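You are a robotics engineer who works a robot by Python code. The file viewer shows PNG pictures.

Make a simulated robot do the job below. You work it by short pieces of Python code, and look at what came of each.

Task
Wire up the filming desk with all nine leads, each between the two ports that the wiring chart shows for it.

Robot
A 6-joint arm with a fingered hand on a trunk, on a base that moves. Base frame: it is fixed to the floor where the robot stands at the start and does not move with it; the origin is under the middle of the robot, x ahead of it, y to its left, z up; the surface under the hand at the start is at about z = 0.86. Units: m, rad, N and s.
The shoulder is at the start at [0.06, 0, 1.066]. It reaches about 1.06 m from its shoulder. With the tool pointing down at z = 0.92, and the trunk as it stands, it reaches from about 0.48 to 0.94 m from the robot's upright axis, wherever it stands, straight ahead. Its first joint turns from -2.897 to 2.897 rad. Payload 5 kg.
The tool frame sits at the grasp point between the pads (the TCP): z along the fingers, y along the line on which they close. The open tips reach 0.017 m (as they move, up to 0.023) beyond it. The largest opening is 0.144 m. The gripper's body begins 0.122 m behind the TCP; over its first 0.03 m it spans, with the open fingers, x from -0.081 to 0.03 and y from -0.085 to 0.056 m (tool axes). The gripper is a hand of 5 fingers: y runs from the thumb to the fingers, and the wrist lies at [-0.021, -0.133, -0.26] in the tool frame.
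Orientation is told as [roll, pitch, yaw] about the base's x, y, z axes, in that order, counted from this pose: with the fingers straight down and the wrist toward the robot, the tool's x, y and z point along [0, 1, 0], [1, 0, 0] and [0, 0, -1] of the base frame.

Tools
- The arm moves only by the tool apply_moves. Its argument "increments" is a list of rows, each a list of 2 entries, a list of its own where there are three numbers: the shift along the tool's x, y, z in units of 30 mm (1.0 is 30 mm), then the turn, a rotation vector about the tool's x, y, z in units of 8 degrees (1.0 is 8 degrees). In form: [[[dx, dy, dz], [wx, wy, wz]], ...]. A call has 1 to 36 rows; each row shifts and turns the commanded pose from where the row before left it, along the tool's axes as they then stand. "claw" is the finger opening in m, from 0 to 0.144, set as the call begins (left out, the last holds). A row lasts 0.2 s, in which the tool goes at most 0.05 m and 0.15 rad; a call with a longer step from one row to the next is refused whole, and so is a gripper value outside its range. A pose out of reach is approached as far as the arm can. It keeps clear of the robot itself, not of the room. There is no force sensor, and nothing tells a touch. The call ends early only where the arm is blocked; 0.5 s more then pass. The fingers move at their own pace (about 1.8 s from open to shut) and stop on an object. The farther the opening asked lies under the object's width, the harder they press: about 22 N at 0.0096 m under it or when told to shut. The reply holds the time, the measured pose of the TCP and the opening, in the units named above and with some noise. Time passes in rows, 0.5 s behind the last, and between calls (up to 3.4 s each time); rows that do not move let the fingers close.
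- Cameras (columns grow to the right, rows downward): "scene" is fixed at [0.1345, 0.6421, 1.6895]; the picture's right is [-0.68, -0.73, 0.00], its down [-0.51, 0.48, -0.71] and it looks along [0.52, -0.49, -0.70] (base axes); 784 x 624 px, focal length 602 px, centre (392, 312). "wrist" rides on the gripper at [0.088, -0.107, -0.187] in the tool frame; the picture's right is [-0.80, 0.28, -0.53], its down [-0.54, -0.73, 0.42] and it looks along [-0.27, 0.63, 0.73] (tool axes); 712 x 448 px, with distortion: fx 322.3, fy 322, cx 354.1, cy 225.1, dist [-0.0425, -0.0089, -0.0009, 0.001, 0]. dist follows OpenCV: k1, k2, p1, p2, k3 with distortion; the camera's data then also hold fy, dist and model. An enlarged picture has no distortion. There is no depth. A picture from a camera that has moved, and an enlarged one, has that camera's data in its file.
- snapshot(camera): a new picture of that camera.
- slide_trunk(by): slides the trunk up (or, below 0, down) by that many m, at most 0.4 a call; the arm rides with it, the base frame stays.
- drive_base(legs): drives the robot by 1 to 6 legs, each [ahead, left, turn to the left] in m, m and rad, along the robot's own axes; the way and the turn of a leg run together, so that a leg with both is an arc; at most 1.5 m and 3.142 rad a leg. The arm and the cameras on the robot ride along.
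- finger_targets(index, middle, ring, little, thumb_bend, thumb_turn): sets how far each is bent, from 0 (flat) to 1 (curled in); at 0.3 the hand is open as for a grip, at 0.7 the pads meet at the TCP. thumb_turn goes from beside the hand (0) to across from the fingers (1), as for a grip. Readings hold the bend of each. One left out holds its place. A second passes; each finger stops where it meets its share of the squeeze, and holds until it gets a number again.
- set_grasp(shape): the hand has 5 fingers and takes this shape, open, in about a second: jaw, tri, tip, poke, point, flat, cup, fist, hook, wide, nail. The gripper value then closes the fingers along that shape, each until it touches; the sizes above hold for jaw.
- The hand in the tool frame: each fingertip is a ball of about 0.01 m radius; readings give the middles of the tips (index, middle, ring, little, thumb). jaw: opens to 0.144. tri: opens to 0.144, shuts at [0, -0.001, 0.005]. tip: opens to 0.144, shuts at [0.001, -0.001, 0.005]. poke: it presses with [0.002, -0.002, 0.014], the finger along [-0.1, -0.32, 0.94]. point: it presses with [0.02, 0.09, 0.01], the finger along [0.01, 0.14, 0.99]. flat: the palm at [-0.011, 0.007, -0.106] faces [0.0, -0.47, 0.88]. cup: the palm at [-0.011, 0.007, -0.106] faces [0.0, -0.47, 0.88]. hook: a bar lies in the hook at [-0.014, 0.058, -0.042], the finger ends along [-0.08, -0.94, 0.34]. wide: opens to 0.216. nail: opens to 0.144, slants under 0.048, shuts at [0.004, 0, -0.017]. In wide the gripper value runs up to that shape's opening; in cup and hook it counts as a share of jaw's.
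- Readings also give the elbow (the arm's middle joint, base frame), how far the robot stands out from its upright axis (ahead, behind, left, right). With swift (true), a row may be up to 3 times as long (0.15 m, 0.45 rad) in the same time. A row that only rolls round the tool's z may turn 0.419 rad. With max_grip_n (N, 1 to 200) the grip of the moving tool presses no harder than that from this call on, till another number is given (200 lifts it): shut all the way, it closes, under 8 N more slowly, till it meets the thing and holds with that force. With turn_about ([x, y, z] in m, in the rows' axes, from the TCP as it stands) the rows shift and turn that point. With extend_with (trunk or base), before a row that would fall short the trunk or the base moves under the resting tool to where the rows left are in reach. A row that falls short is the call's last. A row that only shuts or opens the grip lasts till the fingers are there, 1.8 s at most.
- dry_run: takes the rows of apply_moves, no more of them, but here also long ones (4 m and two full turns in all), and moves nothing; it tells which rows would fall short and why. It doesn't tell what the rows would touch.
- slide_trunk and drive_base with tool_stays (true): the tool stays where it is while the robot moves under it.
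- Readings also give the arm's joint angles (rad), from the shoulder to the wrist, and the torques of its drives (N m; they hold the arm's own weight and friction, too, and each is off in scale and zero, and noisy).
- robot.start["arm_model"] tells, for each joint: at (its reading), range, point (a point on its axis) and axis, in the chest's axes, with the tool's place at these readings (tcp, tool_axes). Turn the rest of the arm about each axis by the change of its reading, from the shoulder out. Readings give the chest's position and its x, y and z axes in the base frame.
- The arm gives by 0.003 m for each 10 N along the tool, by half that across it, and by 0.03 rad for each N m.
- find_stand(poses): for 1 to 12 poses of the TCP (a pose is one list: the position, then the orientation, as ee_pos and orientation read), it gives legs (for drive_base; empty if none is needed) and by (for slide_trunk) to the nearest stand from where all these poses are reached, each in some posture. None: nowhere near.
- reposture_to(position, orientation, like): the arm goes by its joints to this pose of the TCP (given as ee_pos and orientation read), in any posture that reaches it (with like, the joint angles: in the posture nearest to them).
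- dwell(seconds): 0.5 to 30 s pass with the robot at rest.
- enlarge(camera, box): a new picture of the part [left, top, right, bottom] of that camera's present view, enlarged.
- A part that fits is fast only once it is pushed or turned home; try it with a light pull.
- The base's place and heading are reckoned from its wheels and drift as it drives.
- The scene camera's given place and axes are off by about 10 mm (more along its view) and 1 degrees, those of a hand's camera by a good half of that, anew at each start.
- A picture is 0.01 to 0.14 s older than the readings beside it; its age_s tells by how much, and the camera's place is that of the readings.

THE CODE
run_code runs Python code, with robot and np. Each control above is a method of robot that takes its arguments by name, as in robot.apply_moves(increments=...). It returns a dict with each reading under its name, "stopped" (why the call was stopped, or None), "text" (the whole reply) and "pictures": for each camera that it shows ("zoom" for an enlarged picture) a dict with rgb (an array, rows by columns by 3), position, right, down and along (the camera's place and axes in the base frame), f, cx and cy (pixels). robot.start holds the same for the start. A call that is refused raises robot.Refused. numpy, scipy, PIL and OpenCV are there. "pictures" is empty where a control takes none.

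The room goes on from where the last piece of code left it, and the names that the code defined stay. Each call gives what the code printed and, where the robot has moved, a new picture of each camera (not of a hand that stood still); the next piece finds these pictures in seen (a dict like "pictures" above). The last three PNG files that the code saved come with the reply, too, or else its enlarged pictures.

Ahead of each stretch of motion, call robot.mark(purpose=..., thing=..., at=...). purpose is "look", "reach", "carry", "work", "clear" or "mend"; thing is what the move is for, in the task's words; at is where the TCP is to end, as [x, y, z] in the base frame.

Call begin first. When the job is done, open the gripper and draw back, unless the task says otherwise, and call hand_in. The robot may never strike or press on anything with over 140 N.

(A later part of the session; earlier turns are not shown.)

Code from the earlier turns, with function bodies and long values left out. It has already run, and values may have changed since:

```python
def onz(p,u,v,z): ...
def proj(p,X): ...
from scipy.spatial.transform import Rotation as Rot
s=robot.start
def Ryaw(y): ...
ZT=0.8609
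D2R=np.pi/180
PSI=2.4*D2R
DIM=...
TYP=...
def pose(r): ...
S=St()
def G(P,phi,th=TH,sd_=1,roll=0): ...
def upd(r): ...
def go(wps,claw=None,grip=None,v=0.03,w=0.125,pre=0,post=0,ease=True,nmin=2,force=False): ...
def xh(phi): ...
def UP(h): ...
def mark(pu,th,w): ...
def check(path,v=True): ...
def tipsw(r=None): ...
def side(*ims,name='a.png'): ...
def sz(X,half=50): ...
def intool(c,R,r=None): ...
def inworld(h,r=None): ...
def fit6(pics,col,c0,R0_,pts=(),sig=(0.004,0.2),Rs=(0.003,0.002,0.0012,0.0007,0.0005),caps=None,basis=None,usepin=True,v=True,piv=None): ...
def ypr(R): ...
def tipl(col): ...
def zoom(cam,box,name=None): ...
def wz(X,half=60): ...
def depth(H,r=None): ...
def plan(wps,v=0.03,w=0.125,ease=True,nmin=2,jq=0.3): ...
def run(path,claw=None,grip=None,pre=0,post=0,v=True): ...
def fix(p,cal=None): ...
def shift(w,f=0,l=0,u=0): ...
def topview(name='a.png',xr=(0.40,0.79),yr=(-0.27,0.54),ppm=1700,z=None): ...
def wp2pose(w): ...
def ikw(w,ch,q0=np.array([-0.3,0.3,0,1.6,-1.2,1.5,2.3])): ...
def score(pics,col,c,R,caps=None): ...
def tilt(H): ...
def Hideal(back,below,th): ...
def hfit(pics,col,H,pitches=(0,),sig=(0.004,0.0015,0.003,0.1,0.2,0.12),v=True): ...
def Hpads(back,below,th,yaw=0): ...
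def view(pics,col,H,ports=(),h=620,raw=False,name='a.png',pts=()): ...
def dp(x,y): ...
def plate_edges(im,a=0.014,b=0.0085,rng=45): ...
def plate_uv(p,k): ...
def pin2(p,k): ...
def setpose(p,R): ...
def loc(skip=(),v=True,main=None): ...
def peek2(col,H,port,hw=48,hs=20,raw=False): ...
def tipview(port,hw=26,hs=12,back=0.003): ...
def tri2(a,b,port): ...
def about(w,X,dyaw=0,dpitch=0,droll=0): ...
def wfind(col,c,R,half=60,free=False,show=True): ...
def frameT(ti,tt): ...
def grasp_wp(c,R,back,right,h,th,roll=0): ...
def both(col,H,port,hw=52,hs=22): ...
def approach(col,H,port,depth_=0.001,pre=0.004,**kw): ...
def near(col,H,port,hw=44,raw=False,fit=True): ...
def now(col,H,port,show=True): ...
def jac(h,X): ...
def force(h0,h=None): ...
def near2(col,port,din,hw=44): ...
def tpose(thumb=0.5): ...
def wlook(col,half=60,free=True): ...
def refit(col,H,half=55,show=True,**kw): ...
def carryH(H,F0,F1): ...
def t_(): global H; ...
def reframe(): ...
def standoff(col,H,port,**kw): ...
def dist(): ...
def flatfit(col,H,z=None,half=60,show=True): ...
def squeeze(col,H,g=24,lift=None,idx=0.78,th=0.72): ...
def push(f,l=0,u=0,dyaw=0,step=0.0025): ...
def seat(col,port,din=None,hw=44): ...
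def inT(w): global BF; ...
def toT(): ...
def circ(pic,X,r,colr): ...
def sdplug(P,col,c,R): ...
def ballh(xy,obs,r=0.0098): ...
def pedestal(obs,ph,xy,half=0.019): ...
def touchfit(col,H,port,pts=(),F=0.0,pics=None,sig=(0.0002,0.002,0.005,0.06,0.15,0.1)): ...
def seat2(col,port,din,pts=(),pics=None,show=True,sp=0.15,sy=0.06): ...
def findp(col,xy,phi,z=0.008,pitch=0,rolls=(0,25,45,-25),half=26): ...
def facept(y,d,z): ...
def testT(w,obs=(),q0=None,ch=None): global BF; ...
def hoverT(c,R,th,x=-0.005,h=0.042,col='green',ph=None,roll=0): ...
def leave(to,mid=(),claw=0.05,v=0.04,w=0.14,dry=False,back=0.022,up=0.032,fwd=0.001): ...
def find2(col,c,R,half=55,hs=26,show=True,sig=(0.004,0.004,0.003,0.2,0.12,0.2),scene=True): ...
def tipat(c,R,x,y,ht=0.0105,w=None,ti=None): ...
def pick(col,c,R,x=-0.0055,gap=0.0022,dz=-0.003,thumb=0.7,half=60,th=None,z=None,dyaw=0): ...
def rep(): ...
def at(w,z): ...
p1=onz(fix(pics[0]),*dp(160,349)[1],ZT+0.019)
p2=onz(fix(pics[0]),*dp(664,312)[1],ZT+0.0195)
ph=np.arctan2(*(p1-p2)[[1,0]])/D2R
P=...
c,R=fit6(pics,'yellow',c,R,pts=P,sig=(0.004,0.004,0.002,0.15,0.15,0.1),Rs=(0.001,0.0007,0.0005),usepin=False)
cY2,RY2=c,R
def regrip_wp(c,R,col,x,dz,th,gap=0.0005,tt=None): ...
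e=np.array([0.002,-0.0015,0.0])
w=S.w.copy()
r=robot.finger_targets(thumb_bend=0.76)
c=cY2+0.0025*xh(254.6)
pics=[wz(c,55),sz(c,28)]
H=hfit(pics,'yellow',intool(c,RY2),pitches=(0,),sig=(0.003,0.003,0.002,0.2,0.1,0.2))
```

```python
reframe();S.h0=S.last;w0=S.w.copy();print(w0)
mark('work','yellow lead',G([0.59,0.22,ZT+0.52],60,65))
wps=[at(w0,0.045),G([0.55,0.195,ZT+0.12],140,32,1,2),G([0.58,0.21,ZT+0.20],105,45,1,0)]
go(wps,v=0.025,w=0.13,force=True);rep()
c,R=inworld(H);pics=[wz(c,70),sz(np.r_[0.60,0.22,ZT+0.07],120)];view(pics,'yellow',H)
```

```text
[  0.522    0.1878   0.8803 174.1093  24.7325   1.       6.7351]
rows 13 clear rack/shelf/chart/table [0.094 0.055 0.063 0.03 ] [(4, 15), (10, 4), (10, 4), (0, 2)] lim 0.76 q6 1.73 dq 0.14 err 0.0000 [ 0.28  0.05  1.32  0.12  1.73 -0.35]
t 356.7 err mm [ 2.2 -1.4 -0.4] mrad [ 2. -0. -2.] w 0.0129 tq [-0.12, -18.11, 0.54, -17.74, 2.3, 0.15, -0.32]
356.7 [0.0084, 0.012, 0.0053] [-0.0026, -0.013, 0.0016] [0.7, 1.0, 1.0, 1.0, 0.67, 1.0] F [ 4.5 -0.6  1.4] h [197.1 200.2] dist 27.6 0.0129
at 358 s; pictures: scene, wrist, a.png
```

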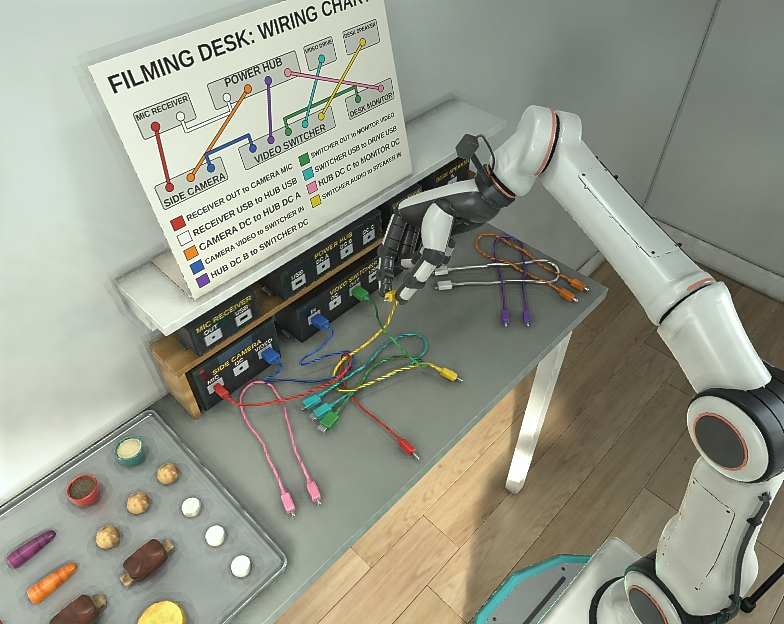

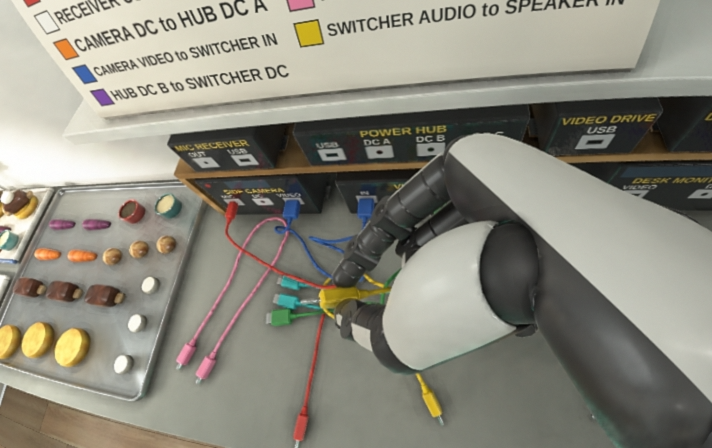

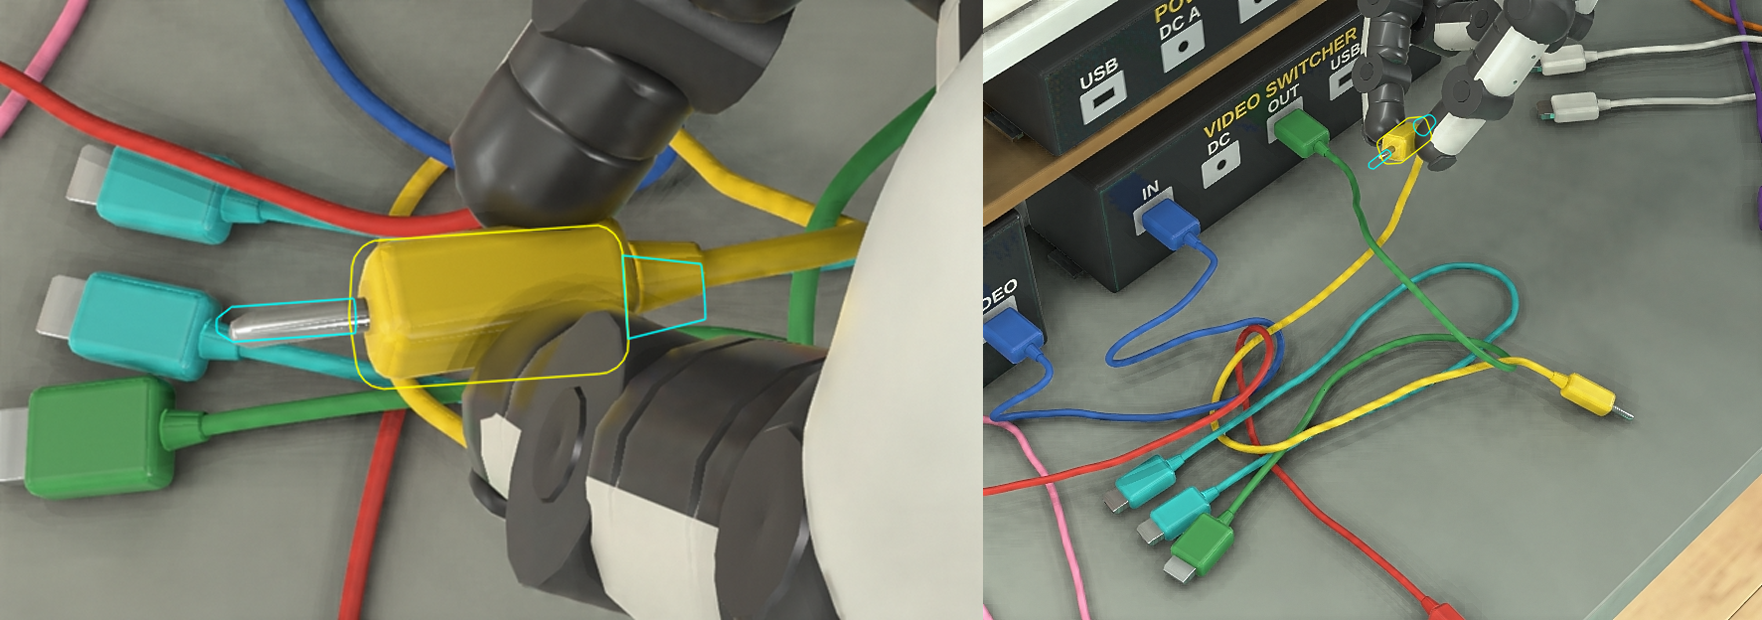

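```python
S.h0=S.last
go([G([0.595,0.225,ZT+0.29],90,58,1,0),G([0.60,0.235,ZT+0.38],75,68,1,0)],v=0.025,w=0.13);rep()
c,R=inworld(H);pics=[wz(c,70),sz(np.r_[0.61,0.24,ZT+0.09],130)];view(pics,'yellow',H)
```

```text
rows 9 clear rack/shelf/chart/table [0.109 0.057 0.067 0.194] [(0, 9), (0, 4), (0, 4), (0, 13)] lim 1.12 q6 1.57 dq 0.12 err 0.0000 [ 0.27 -0.07  1.17  0.25  1.57  0.45]
t 361.9 err mm [ 0.3 -1.2  0.1] mrad [-3. -5.  1.] w 0.0128 tq [0.46, -14.93, 0.38, -16.84, 2.18, -0.81, -0.39]
361.9 [0.0084, 0.012, 0.0053] [-0.0028, -0.0119, 0.0018] [0.69, 1.0, 1.0, 1.0, 0.67, 1.0] F [ 6.   0.6 -0.6] h [377.4 378.9] dist 26.6 0.0128
at 363 s; pictures: scene, wrist, a.png
```

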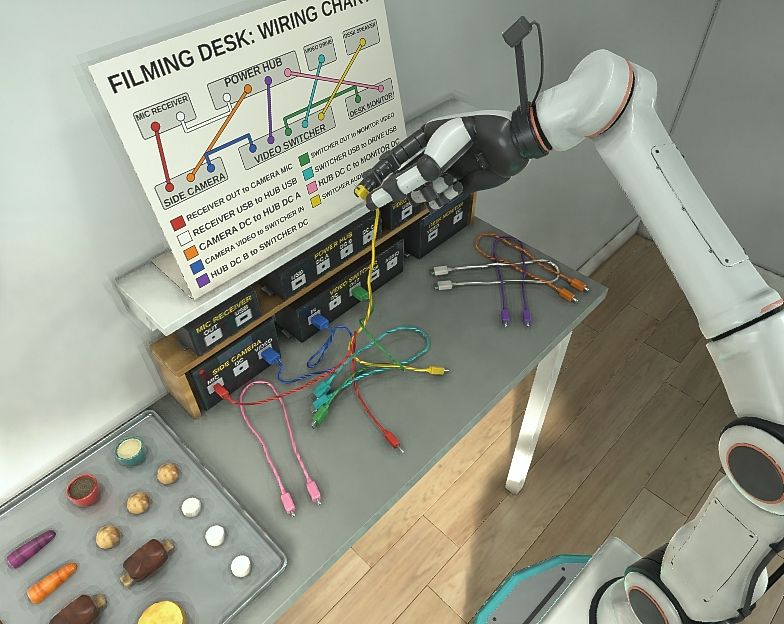

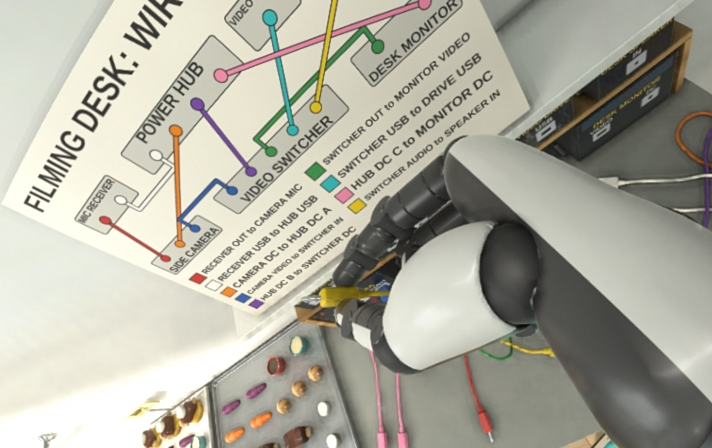

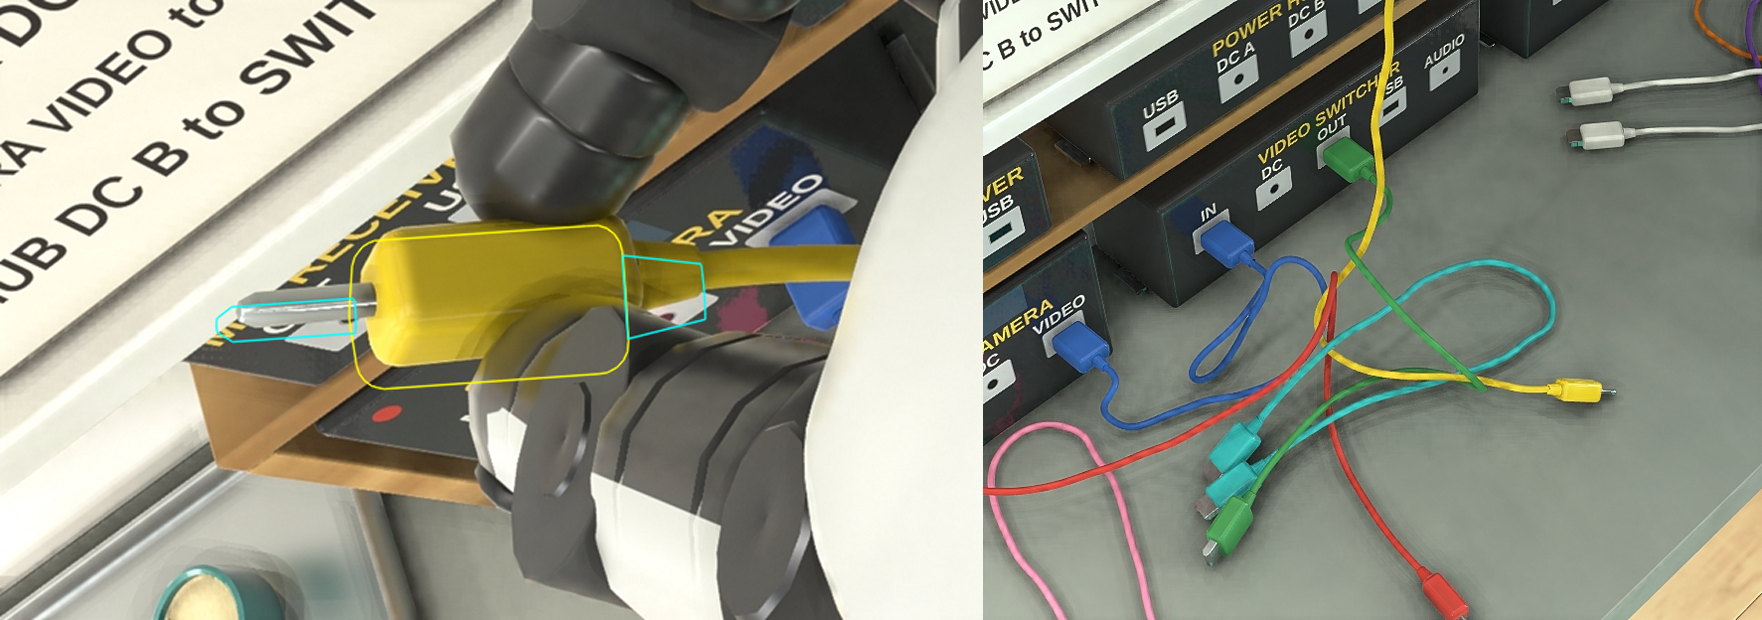

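```python
go([G([0.605,0.235,ZT+0.49],60,75,1,0)],v=0.025,w=0.13);rep()
c,R=inworld(H);pics=[wz(c,70),sz(np.r_[0.61,0.24,ZT+0.09],130)];view(pics,'yellow',H)
```

```text
rows 7 clear rack/shelf/chart/table [0.198 0.133 0.112 0.337] [(0, 9), (0, 9), (0, 3), (0, 13)] lim 0.84 q6 1.55 dq 0.08 err 0.0000 [ 0.18 -0.02  0.87  0.04  1.56  0.9 ]
t 365.1 err mm [-0.2  1.1  1. ] mrad [-3. -3. -0.] w 0.0128 tq [0.16, -14.08, 1.11, -14.6, 1.16, -1.82, -0.36]
365.1 [0.0084, 0.012, 0.0053] [-0.0028, -0.0119, 0.0018] [0.69, 1.0, 1.0, 1.0, 0.67, 1.0] F [10.8 -1.5  0.2] h [488.3 489.6] dist 26.6 0.0128
at 365 s; pictures: scene, wrist, a.png
```

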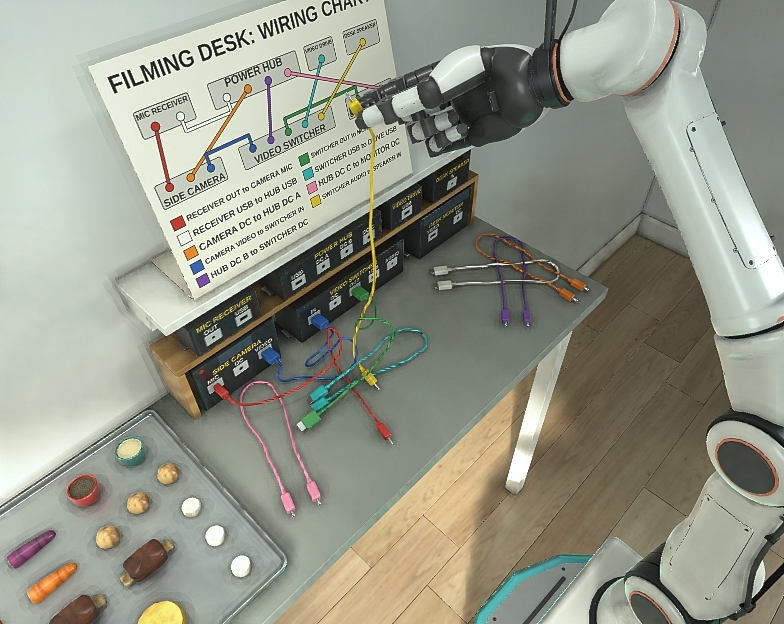

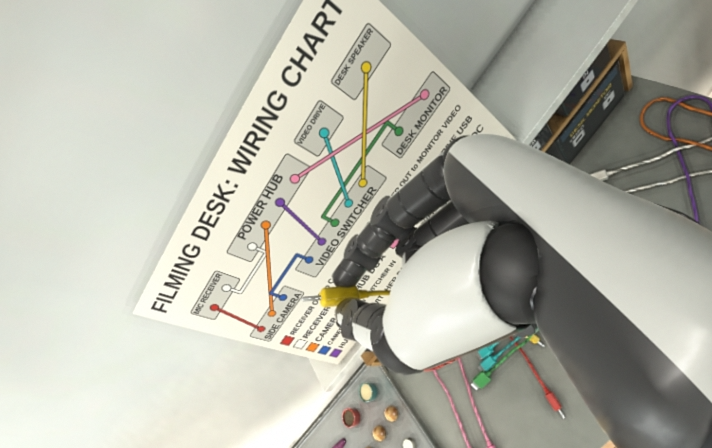

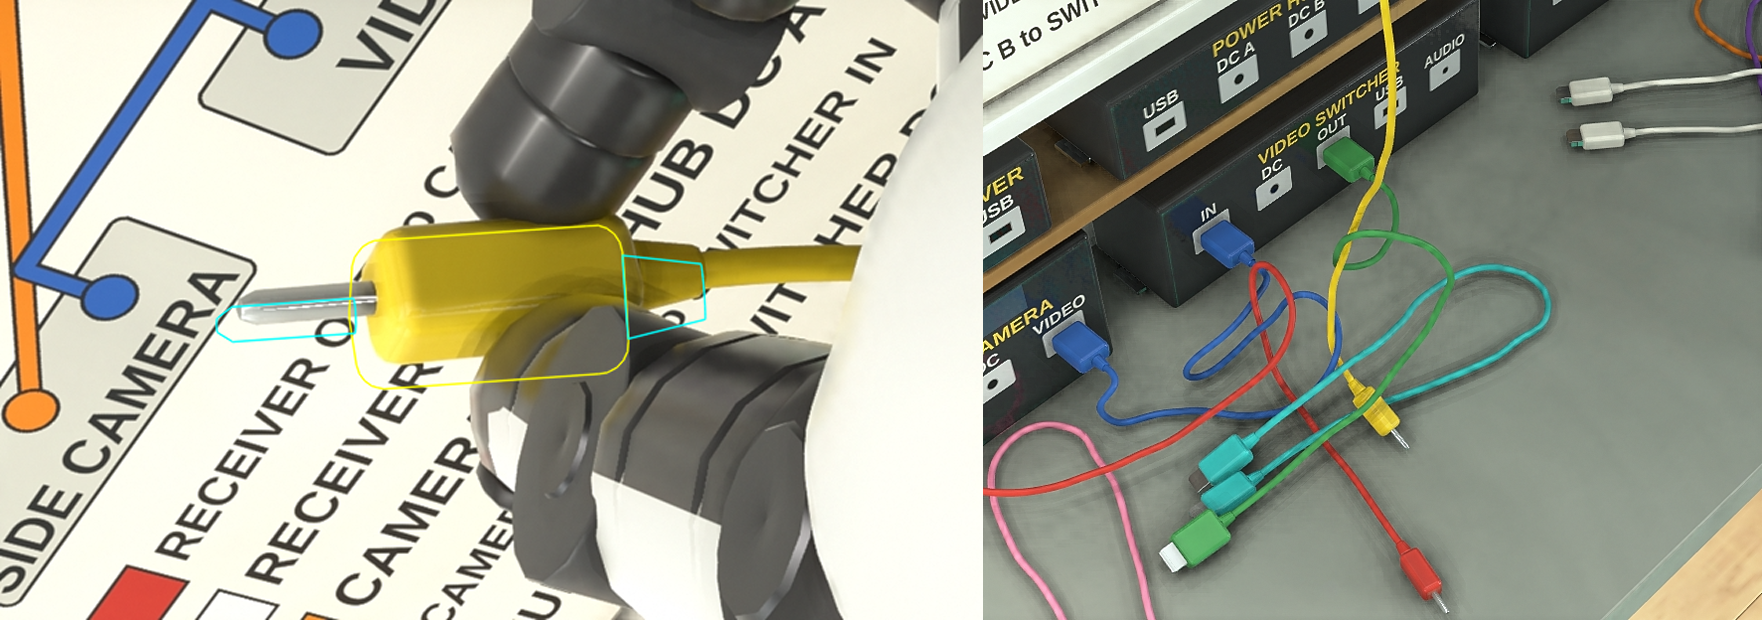

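```python
go([G([0.60,0.225,ZT+0.61],45,88,1,0)],v=0.025,w=0.13);rep()
pics=[sz(np.r_[0.61,0.24,ZT+0.12],150)];side(pics[0]['rgb'])
```

```text
rows 7 clear rack/shelf/chart/table [0.286 0.222 0.143 0.43 ] [(0, 11), (0, 11), (0, 2), (6, 71)] lim 0.38 q6 1.54 dq 0.10 err 0.0000 [ 0.05  0.13  0.41 -0.27  1.6   1.34]
t 367.1 err mm [-0.1  0.7 -2.6] mrad [-4.  1. -1.] w 0.0128 tq [-0.25, -14.39, 0.58, -11.9, 0.22, -2.43, -0.33]
367.1 [0.0084, 0.012, 0.0053] [-0.0028, -0.0119, 0.0018] [0.69, 1.0, 1.0, 1.0, 0.67, 1.0] F [14.4 -3.8  4.4] h [604.9 605.6] dist 26.6 0.0128
at 367 s; pictures: scene, wrist, a.png
```

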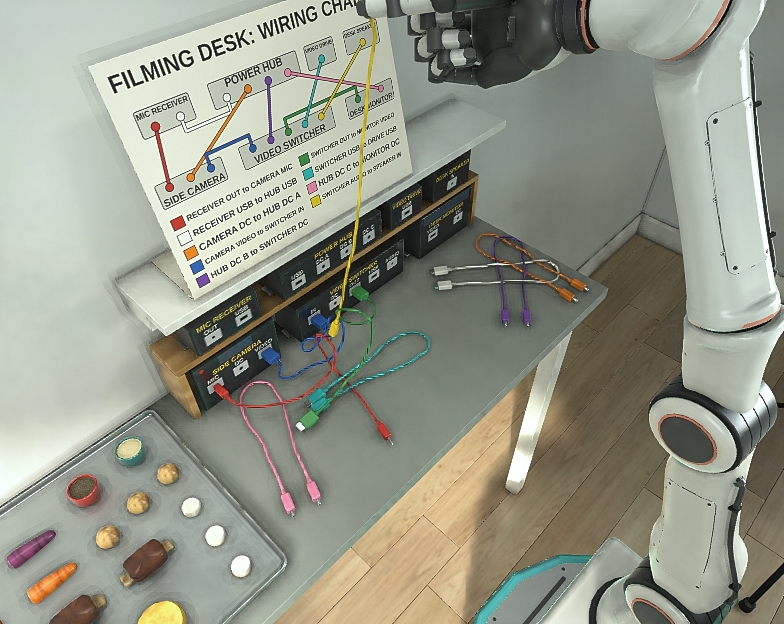

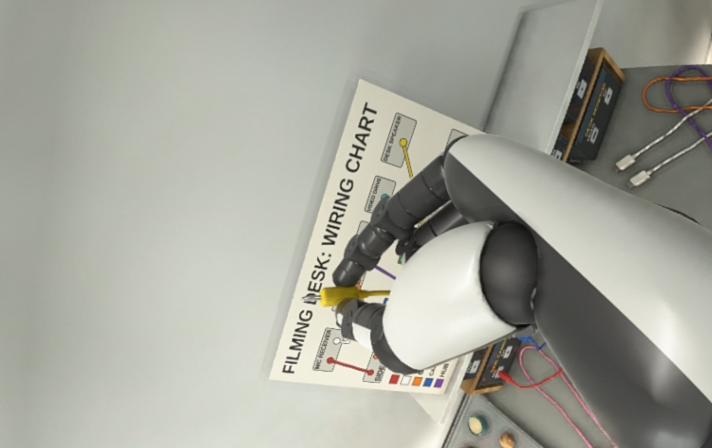

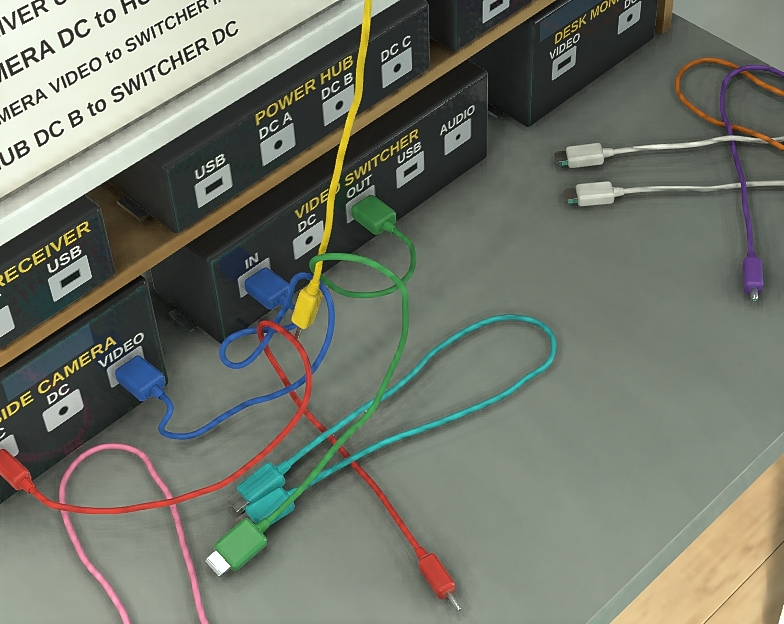

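```python
q=fix(s['pictures']['scene']);P=tipsw()[[0,4]].mean(0)-0.012*xh(45)
for z in(0.10,0.12,0.14): print(z,proj(q,np.r_[P[:2],ZT+z]).round(0),onz(q,333,327,ZT+z).round(3))
a=zoom('scene',[300,280,400,360]);b=zoom('scene',[300,280,400,360]);side(a['rgb'],b['rgb'])
```

```text
0.1 [386. 337.] [0.669 0.264 0.961]
0.12 [386. 328.] [0.654 0.274 0.981]
0.14 [386. 320.] [0.639 0.285 1.001]
at 367 s; pictures: a.png
```

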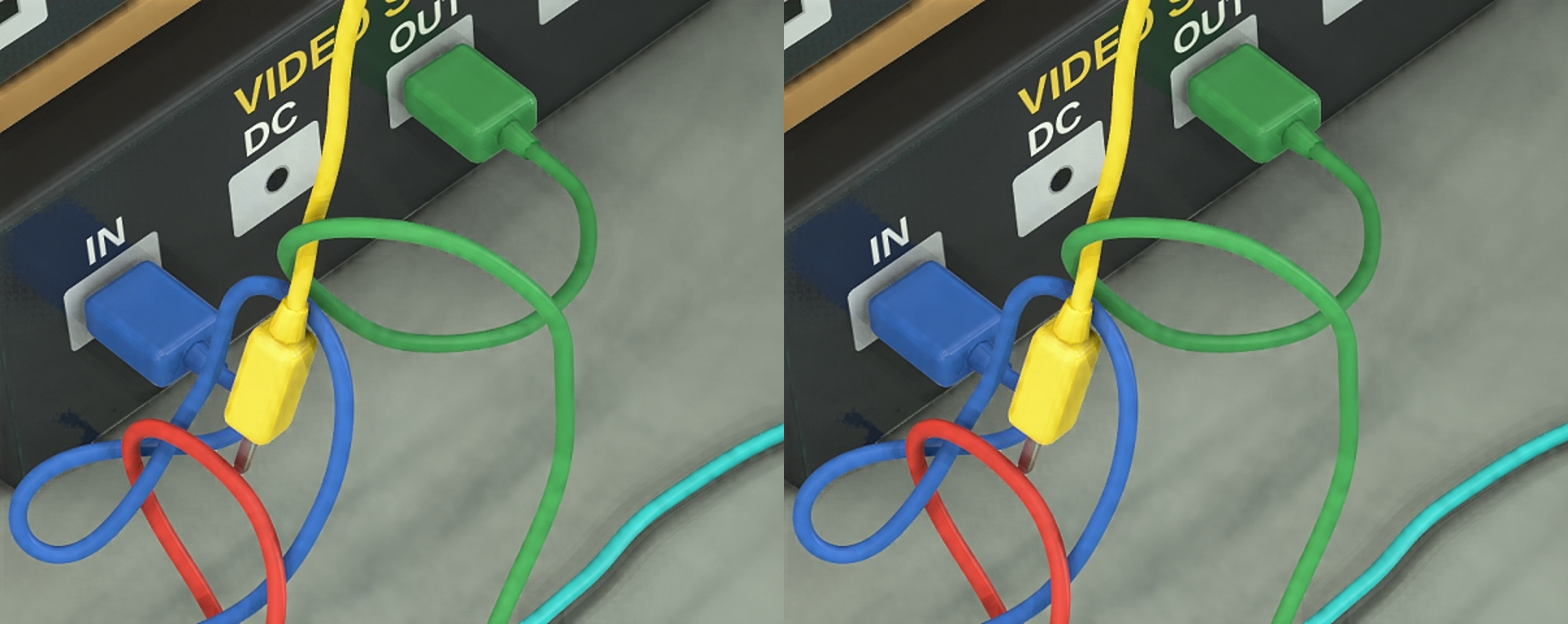

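```python
go([G([0.575,0.20,ZT+0.665],38,96,1,0),G([0.52,0.13,ZT+0.68],25,98,1,0)],v=0.022,w=0.13);rep()
pics=[sz(np.r_[0.59,0.20,ZT+0.12],150)];side(pics[0]['rgb'])
```

```text
rows 21 clear rack/shelf/chart/table [0.384 0.32  0.18  0.395] [(0, 13), (0, 13), (0, 0), (3, 71)] lim -0.07 q6 1.48 dq 0.39 err 0.0090 [ 0.04  0.24 -0.04 -0.7   1.85  1.47]
Traceback (most recent call last):
  File "code228", line 1, in <module>
    go([G([0.575,0.20,ZT+0.665],38,96,1,0),G([0.52,0.13,ZT+0.68],25,98,1,0)],v=0.022,w=0.13);rep()
    ~~^^^^^^^^^^^^^^^^^^^^^^^^^^^^^^^^^^^^^^^^^^^^^^^^^^^^^^^^^^^^^^^^^^^^^^^^^^^^^^^^^^^^^^
  File "code18", line 75, in go
    if not force and (b[:3].min()<0.002 or b[3]<-0.002 or lim<0 or err>0.002): raise RuntimeError('unsafe path')
                                                                               ^^^^^^^^^^^^^^^^^^^^^^^^^^^^^^^^^
RuntimeError: unsafe path
at 367 s; pictures: none, as the robot has not moved
```

```python
wps=[G([0.575,0.20,ZT+0.665],40,106,1,0),G([0.53,0.14,ZT+0.68],32,112,1,0)]
path=plan(wps,v=0.022,w=0.13);check(path)
for a in path: print(ikw(a,np.array(S.last['chest position']),np.array(S.last['joint angles'])))
```

```text
rows 9 clear rack/shelf/chart/table [0.38  0.317 0.179 0.435] [(0, 13), (0, 13), (0, 0), (0, 71)] lim 0.43 q6 0.93 dq 0.19 err 0.0000 [ 0.16 -0.28  1.02 -0.07  0.93  1.8 ]
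(array([ 0.04,  0.1 ,  0.46, -0.24,  1.53,  1.39]), np.float64(0.0))
(array([ 0.05, -0.  ,  0.63, -0.15,  1.34,  1.5 ]), np.float64(0.0))
(array([ 0.05, -0.07,  0.75, -0.1 ,  1.18,  1.6 ]), np.float64(0.0))
(array([ 0.05, -0.13,  0.84, -0.08,  1.07,  1.69]), np.float64(0.0))
(array([ 0.07, -0.19,  0.91, -0.09,  0.99,  1.75]), np.float64(0.0))
(array([ 0.09, -0.23,  0.96, -0.08,  0.95,  1.79]), np.float64(0.0))
(array([ 0.12, -0.26,  1.  , -0.08,  0.93,  1.81]), np.float64(0.0))
(array([ 0.15, -0.28,  1.02, -0.07,  0.93,  1.81]), np.float64(0.0))
(array([ 0.16, -0.28,  1.02, -0.07,  0.93,  1.8 ]), np.float64(0.0))
at 367 s; pictures: none, as the robot has not moved
```

```python
run(path);rep()
pics=[sz(np.r_[0.59,0.20,ZT+0.12],150)];side(pics[0]['rgb'])
```

```text
t 369.6 err mm [1.6 1.9 0.3] mrad [-2. -5. -2.] w 0.0127 tq [-1.07, -6.42, 1.19, -14.08, -0.14, -2.76, -0.37]
369.6 [0.0084, 0.012, 0.0053] [-0.0028, -0.0119, 0.0018] [0.69, 1.0, 1.0, 1.0, 0.67, 1.0] F [24.8 -9.1 14.1] h [678.4 677.8] dist 26.6 0.0127
at 370 s; pictures: scene, wrist, a.png
```

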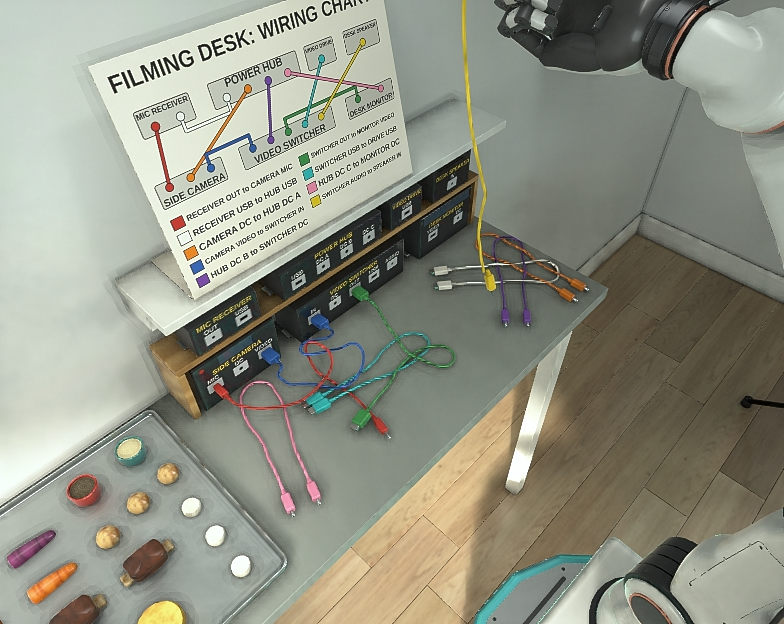

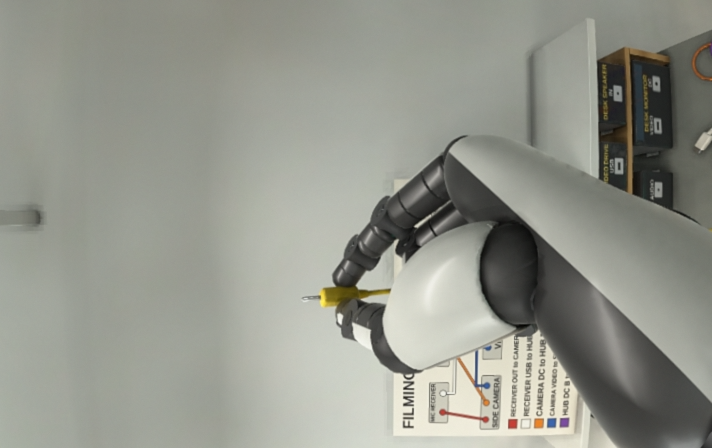

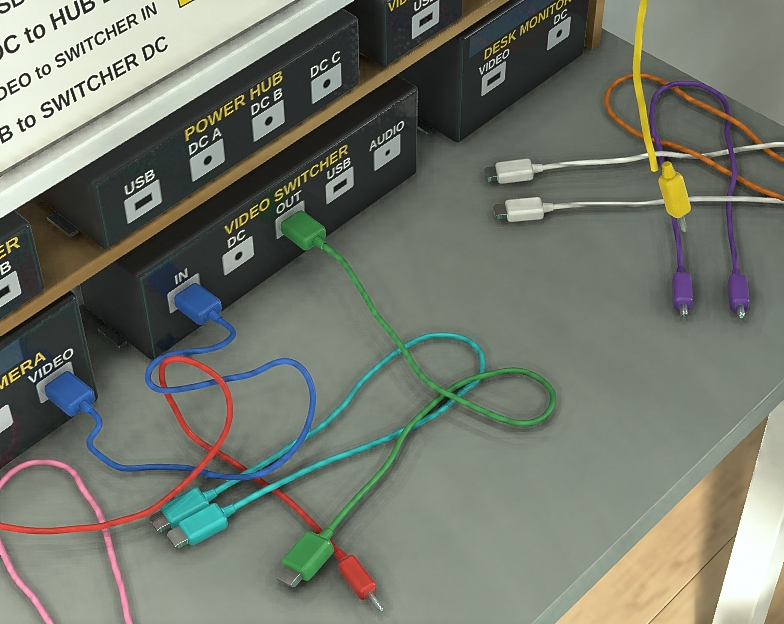

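```python
topview('b.png',xr=(0.40,0.78),yr=(-0.12,0.50),ppm=2200)
reframe();c,R=inworld(H);pics=[wz(c,50)];view(pics,'yellow',H,raw=True)
```

```text
at 375 s; pictures: b.png, a.png
```

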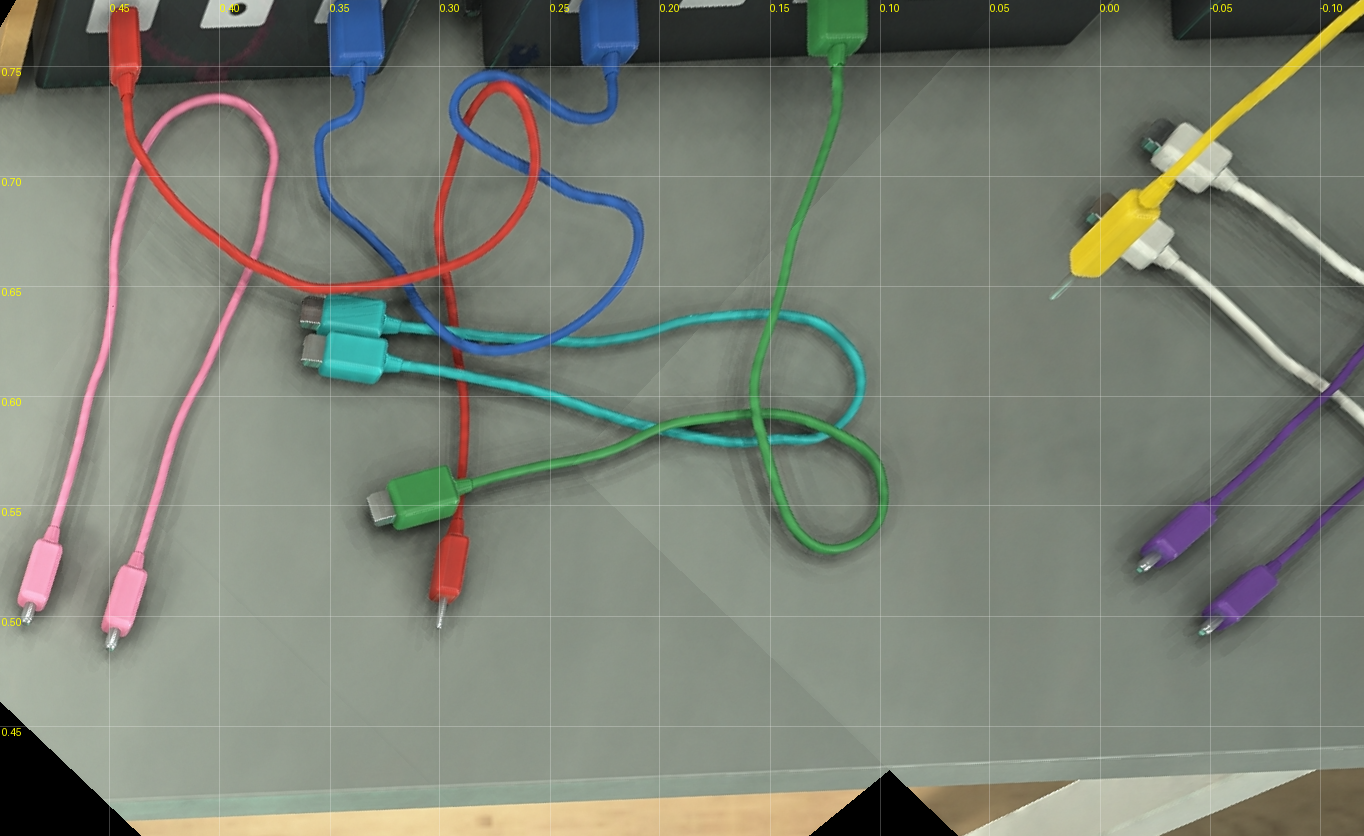

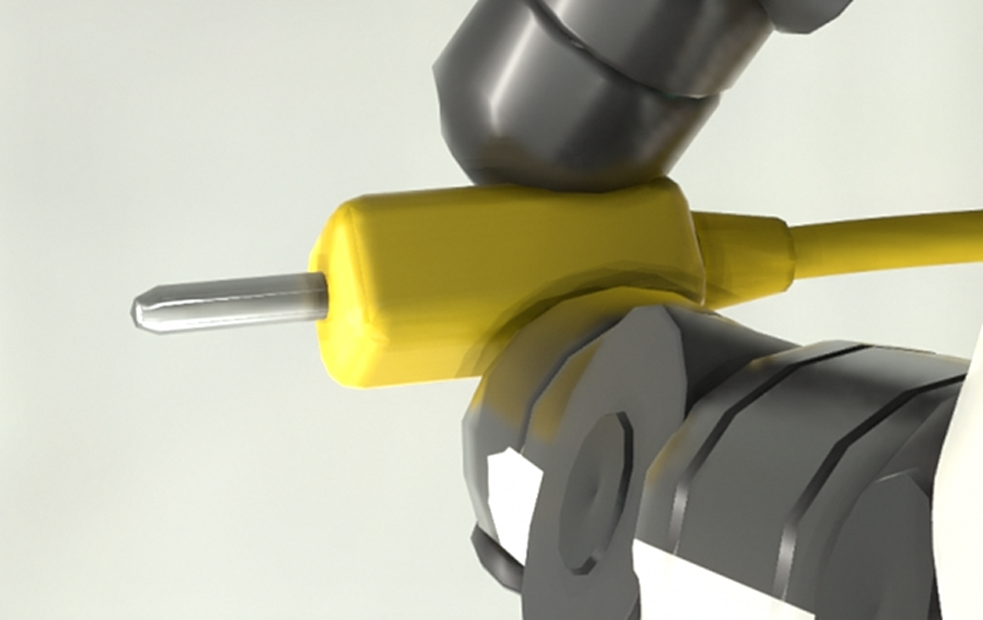

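```python
def ptfit(col,H,pts,pitches=(-25,-12,0,12),rolls=(0,),pics=None,sig=(0.003,0.002,0.0015,0.3,0.2,0.15),show=True,Rs=(0.0012,0.0007,0.0005)):
    "in-hand fit from hand-picked points and the outline, turning about the pinch"
    pics=pics or S.pics;c0,R0_=inworld(H);p,Rt=pose(S.last);T_=tipsw()[[0,4]];pn=T_.mean(0);m=T_[1]-T_[0];m/=np.linalg.norm(m);pv=R0_.T@(pn-c0);out=[]
    P=[(dp(*uv)[0],np.array(X)/1000,dp(*uv)[1]) for X,uv in pts]
    for d_ in pitches:
      for ro in rolls:
        R=Rot.from_rotvec(m*d_*D2R).as_matrix()@R0_@Rot.from_euler('x',ro*D2R).as_matrix();c=pn-R@pv
        c,R=fit6(pics,col,c,R,pts=P,sig=sig,piv=pv,Rs=Rs,v=False,usepin=True);e=np.sqrt(np.mean([np.sum((proj(fix(pics[i]),c+R@X)-uv)**2) for i,X,uv in P])) if P else 0
        out.append((score(pics,col,c,R)-0.01*e,c,R,e))
    print([(round(float(o[0]),2),round(tilt(intool(o[1],o[2])),1),round(float(o[3]),1)) for o in out]);_,c,R,_=max(out,key=lambda o:o[0]);H2=intool(c,R)
    print('plug',c,ypr(R),'tilt %.1f'%tilt(H2));depth(H2)
    if show: view(pics,col,H2)
    return H2
H=ptfit('yellow',H,[((27.7,0,0),(137,314)),((14,0,0),(322,296)),((-22,0,0),(790,252))],rolls=(0,-15))
```

```text
[(0.8, np.float64(14.7), 1.8), (0.81, np.float64(16.4), 1.5), (0.8, np.float64(14.8), 1.7), (0.82, np.float64(16.5), 1.5), (0.67, np.float64(41.4), 2.9), (0.83, np.float64(37.0), 2.3), (0.66, np.float64(42.1), 3.0), (0.65, np.float64(40.1), 2.7)]
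plug [0.5382 0.142  1.5447] [ 25.  -74.9 -24.1] tilt 37.0
tips in plug frame (mm) [[-5.5, -11.9, -4.4], [-7.7, 9.4, 11.4]]
at 375 s; pictures: a.png
```

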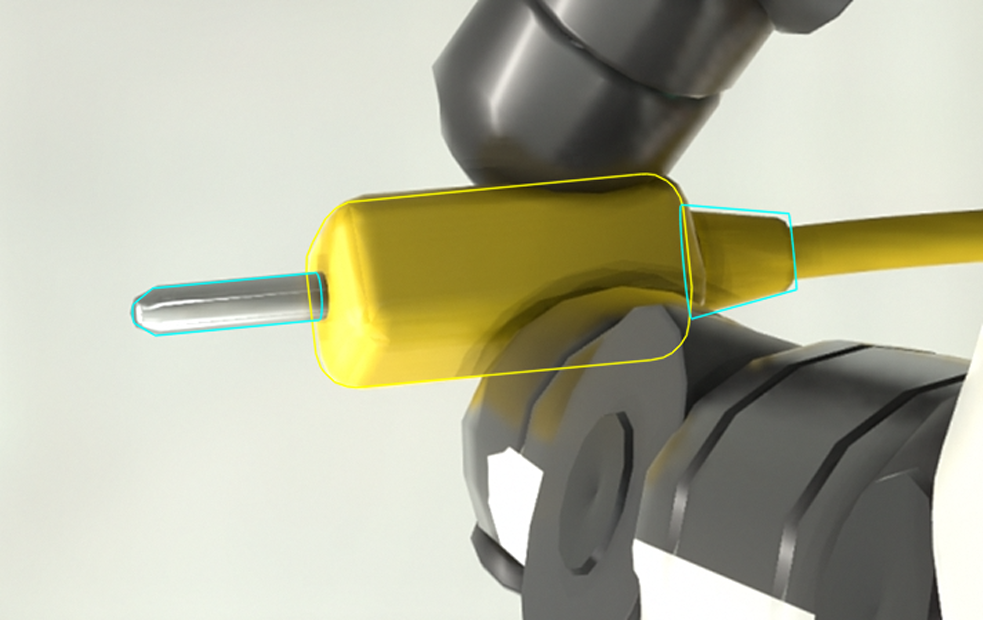

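```python
H0_=Hpads(0.0055,0.0,16);H0_=(H0_[0],H0_[1]@Rot.from_euler('x',20*D2R).as_matrix())
H=ptfit('yellow',H0_,[((27.7,0,0),(137,314)),((14,0,0),(322,296)),((-22,0,0),(790,252))],pitches=(0,),rolls=(-15,0,15),sig=(0.003,0.002,0.0015,0.3,0.08,0.15))
ZW=0.976
def tip_wp(H,col,X,th,ph=None,roll=0):
    "way point of tilt th that puts the plug's tip at X, the plug lying in the plane of the port's axis"
    w=G([0,0,0],PSI/D2R if ph is None else ph,th,1,roll)
    for _ in range(3):
        p,R=wp2pose(w);a=R@H[1][:,0]
        if ph is None: w[3]+=PSI/D2R-np.arctan2(a[1],a[0])/D2R
    p,R=wp2pose(w);w[:3]+=X-(p+R@(H[0]+H[1]@tipl(col)));return w
wl=tip_wp(H,'yellow',facept(0.048,0.016,ZW-0.009),52);print(wl)
wps=[G([0.50,0.165,ZT+0.60],45,85),G([0.485,0.16,ZT+0.51],50,65),G([0.495,0.075,ZT+0.40],48,55),G([0.565,0.045,ZT+0.30],30,52),G([0.66,0.045,ZT+0.17],10,52),shift(wl,-0.02,0,0.008),wl]
path=plan(wps,v=0.03,w=0.13);check(path)
print(np.array([ikw(a,np.array(S.last['chest position']),np.array(S.last['joint angles']))[0] for a in path[::2]]))
```

```text
[(0.81, np.float64(16.4), 1.5), (0.81, np.float64(16.5), 1.4), (0.81, np.float64(16.7), 1.4)]
plug [0.5331 0.1405 1.5449] [ 179.5  -82.7 -146.2] tilt 16.5
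tips in plug frame (mm) [[-6.2, -13.4, -0.5], [-4.8, 13.1, 1.8]]
[ 0.7149  0.0468  0.9481 -1.5177 52.      1.      0.    ]
rows 27 clear rack/shelf/chart/table [0.03  0.069 0.071 0.062] [(26, 1), (26, 7), (26, 18), (26, 13)] lim 0.63 q6 1.02 dq 0.19 err 0.0000 [-0.14  0.12  1.58 -1.26  1.4   2.38]
[[ 0.17 -0.28  0.98 -0.08  1.02  1.73]
 [ 0.2  -0.23  0.84 -0.16  1.39  1.45]
 [ 0.24 -0.18  0.74 -0.25  1.69  1.15]
 [ 0.24 -0.19  0.78 -0.37  1.86  0.89]
 [ 0.27 -0.27  0.98 -0.37  1.8   0.8 ]
 [ 0.41 -0.31  1.12 -0.28  1.73  0.69]
 [ 0.45 -0.36  1.29 -0.25  1.6   0.69]
 [ 0.3  -0.37  1.42 -0.44  1.43  0.99]
 [ 0.14 -0.34  1.53 -0.67  1.34  1.34]
 [ 0.04 -0.28  1.6  -0.86  1.29  1.65]
 [-0.04 -0.19  1.64 -1.01  1.29  1.91]
 [-0.1  -0.08  1.65 -1.16  1.34  2.15]
 [-0.14  0.05  1.64 -1.26  1.41  2.36]
 [-0.14  0.12  1.58 -1.26  1.4   2.38]]
at 375 s; pictures: a.png
```

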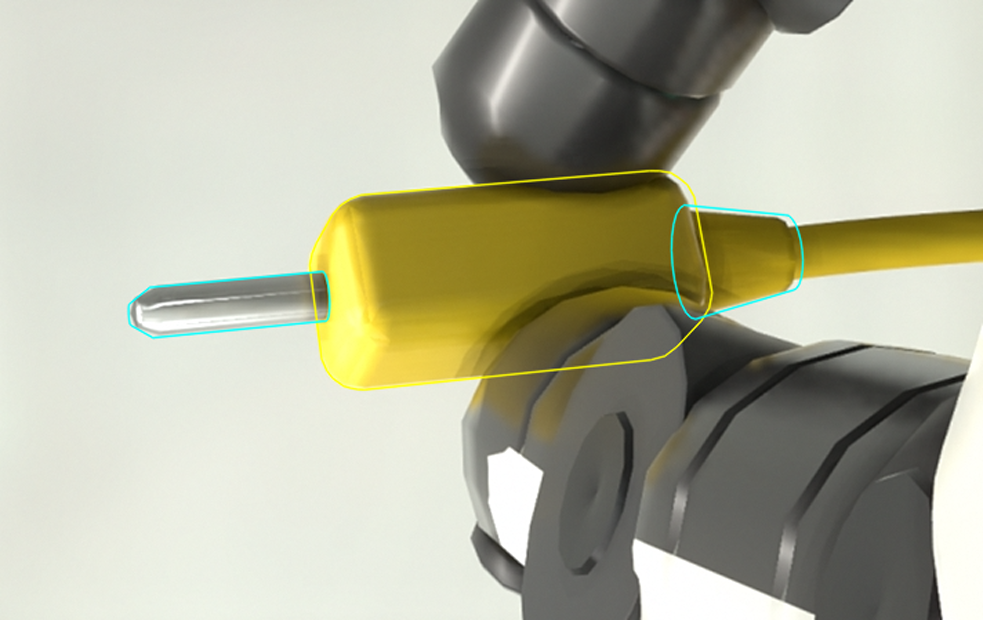

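```python
mark('carry','yellow lead',wl);run(path);rep()
loc(main='sw_aud');c,R=inworld(H);pics=[wz(c+R@np.array([0.008,0,0]),62),sz(np.r_[0.56,0.08,ZT],110)];view(pics,'yellow',H,['sw_aud'])
```

```text
t 380.3 err mm [ 1.9  0.3 -1.7] mrad [-1.  2. -1.] w 0.0125 tq [-0.3, -21.02, 0.74, -17.78, -2.85, -1.18, -0.28]
380.3 [0.0084, 0.012, 0.0053] [-0.0028, -0.0119, 0.0018] [0.69, 1.0, 1.0, 1.0, 0.67, 1.0] F [  7.2 -10.6   7.5] h [85.2 85.1] dist 26.6 0.0125
loc d [-0.8 -2.   1.8] [ 1.  2. -2.] +- [0.2 0.1 0.3] {'sw_usb': 0.06, 'sw_aud': 0.02, 'hub_c': 0.07, 'drv_usb': 0.03, 'spk_in': 0.04, 'mon_vid': 0.02}
at 380 s; pictures: scene, wrist, a.png
```

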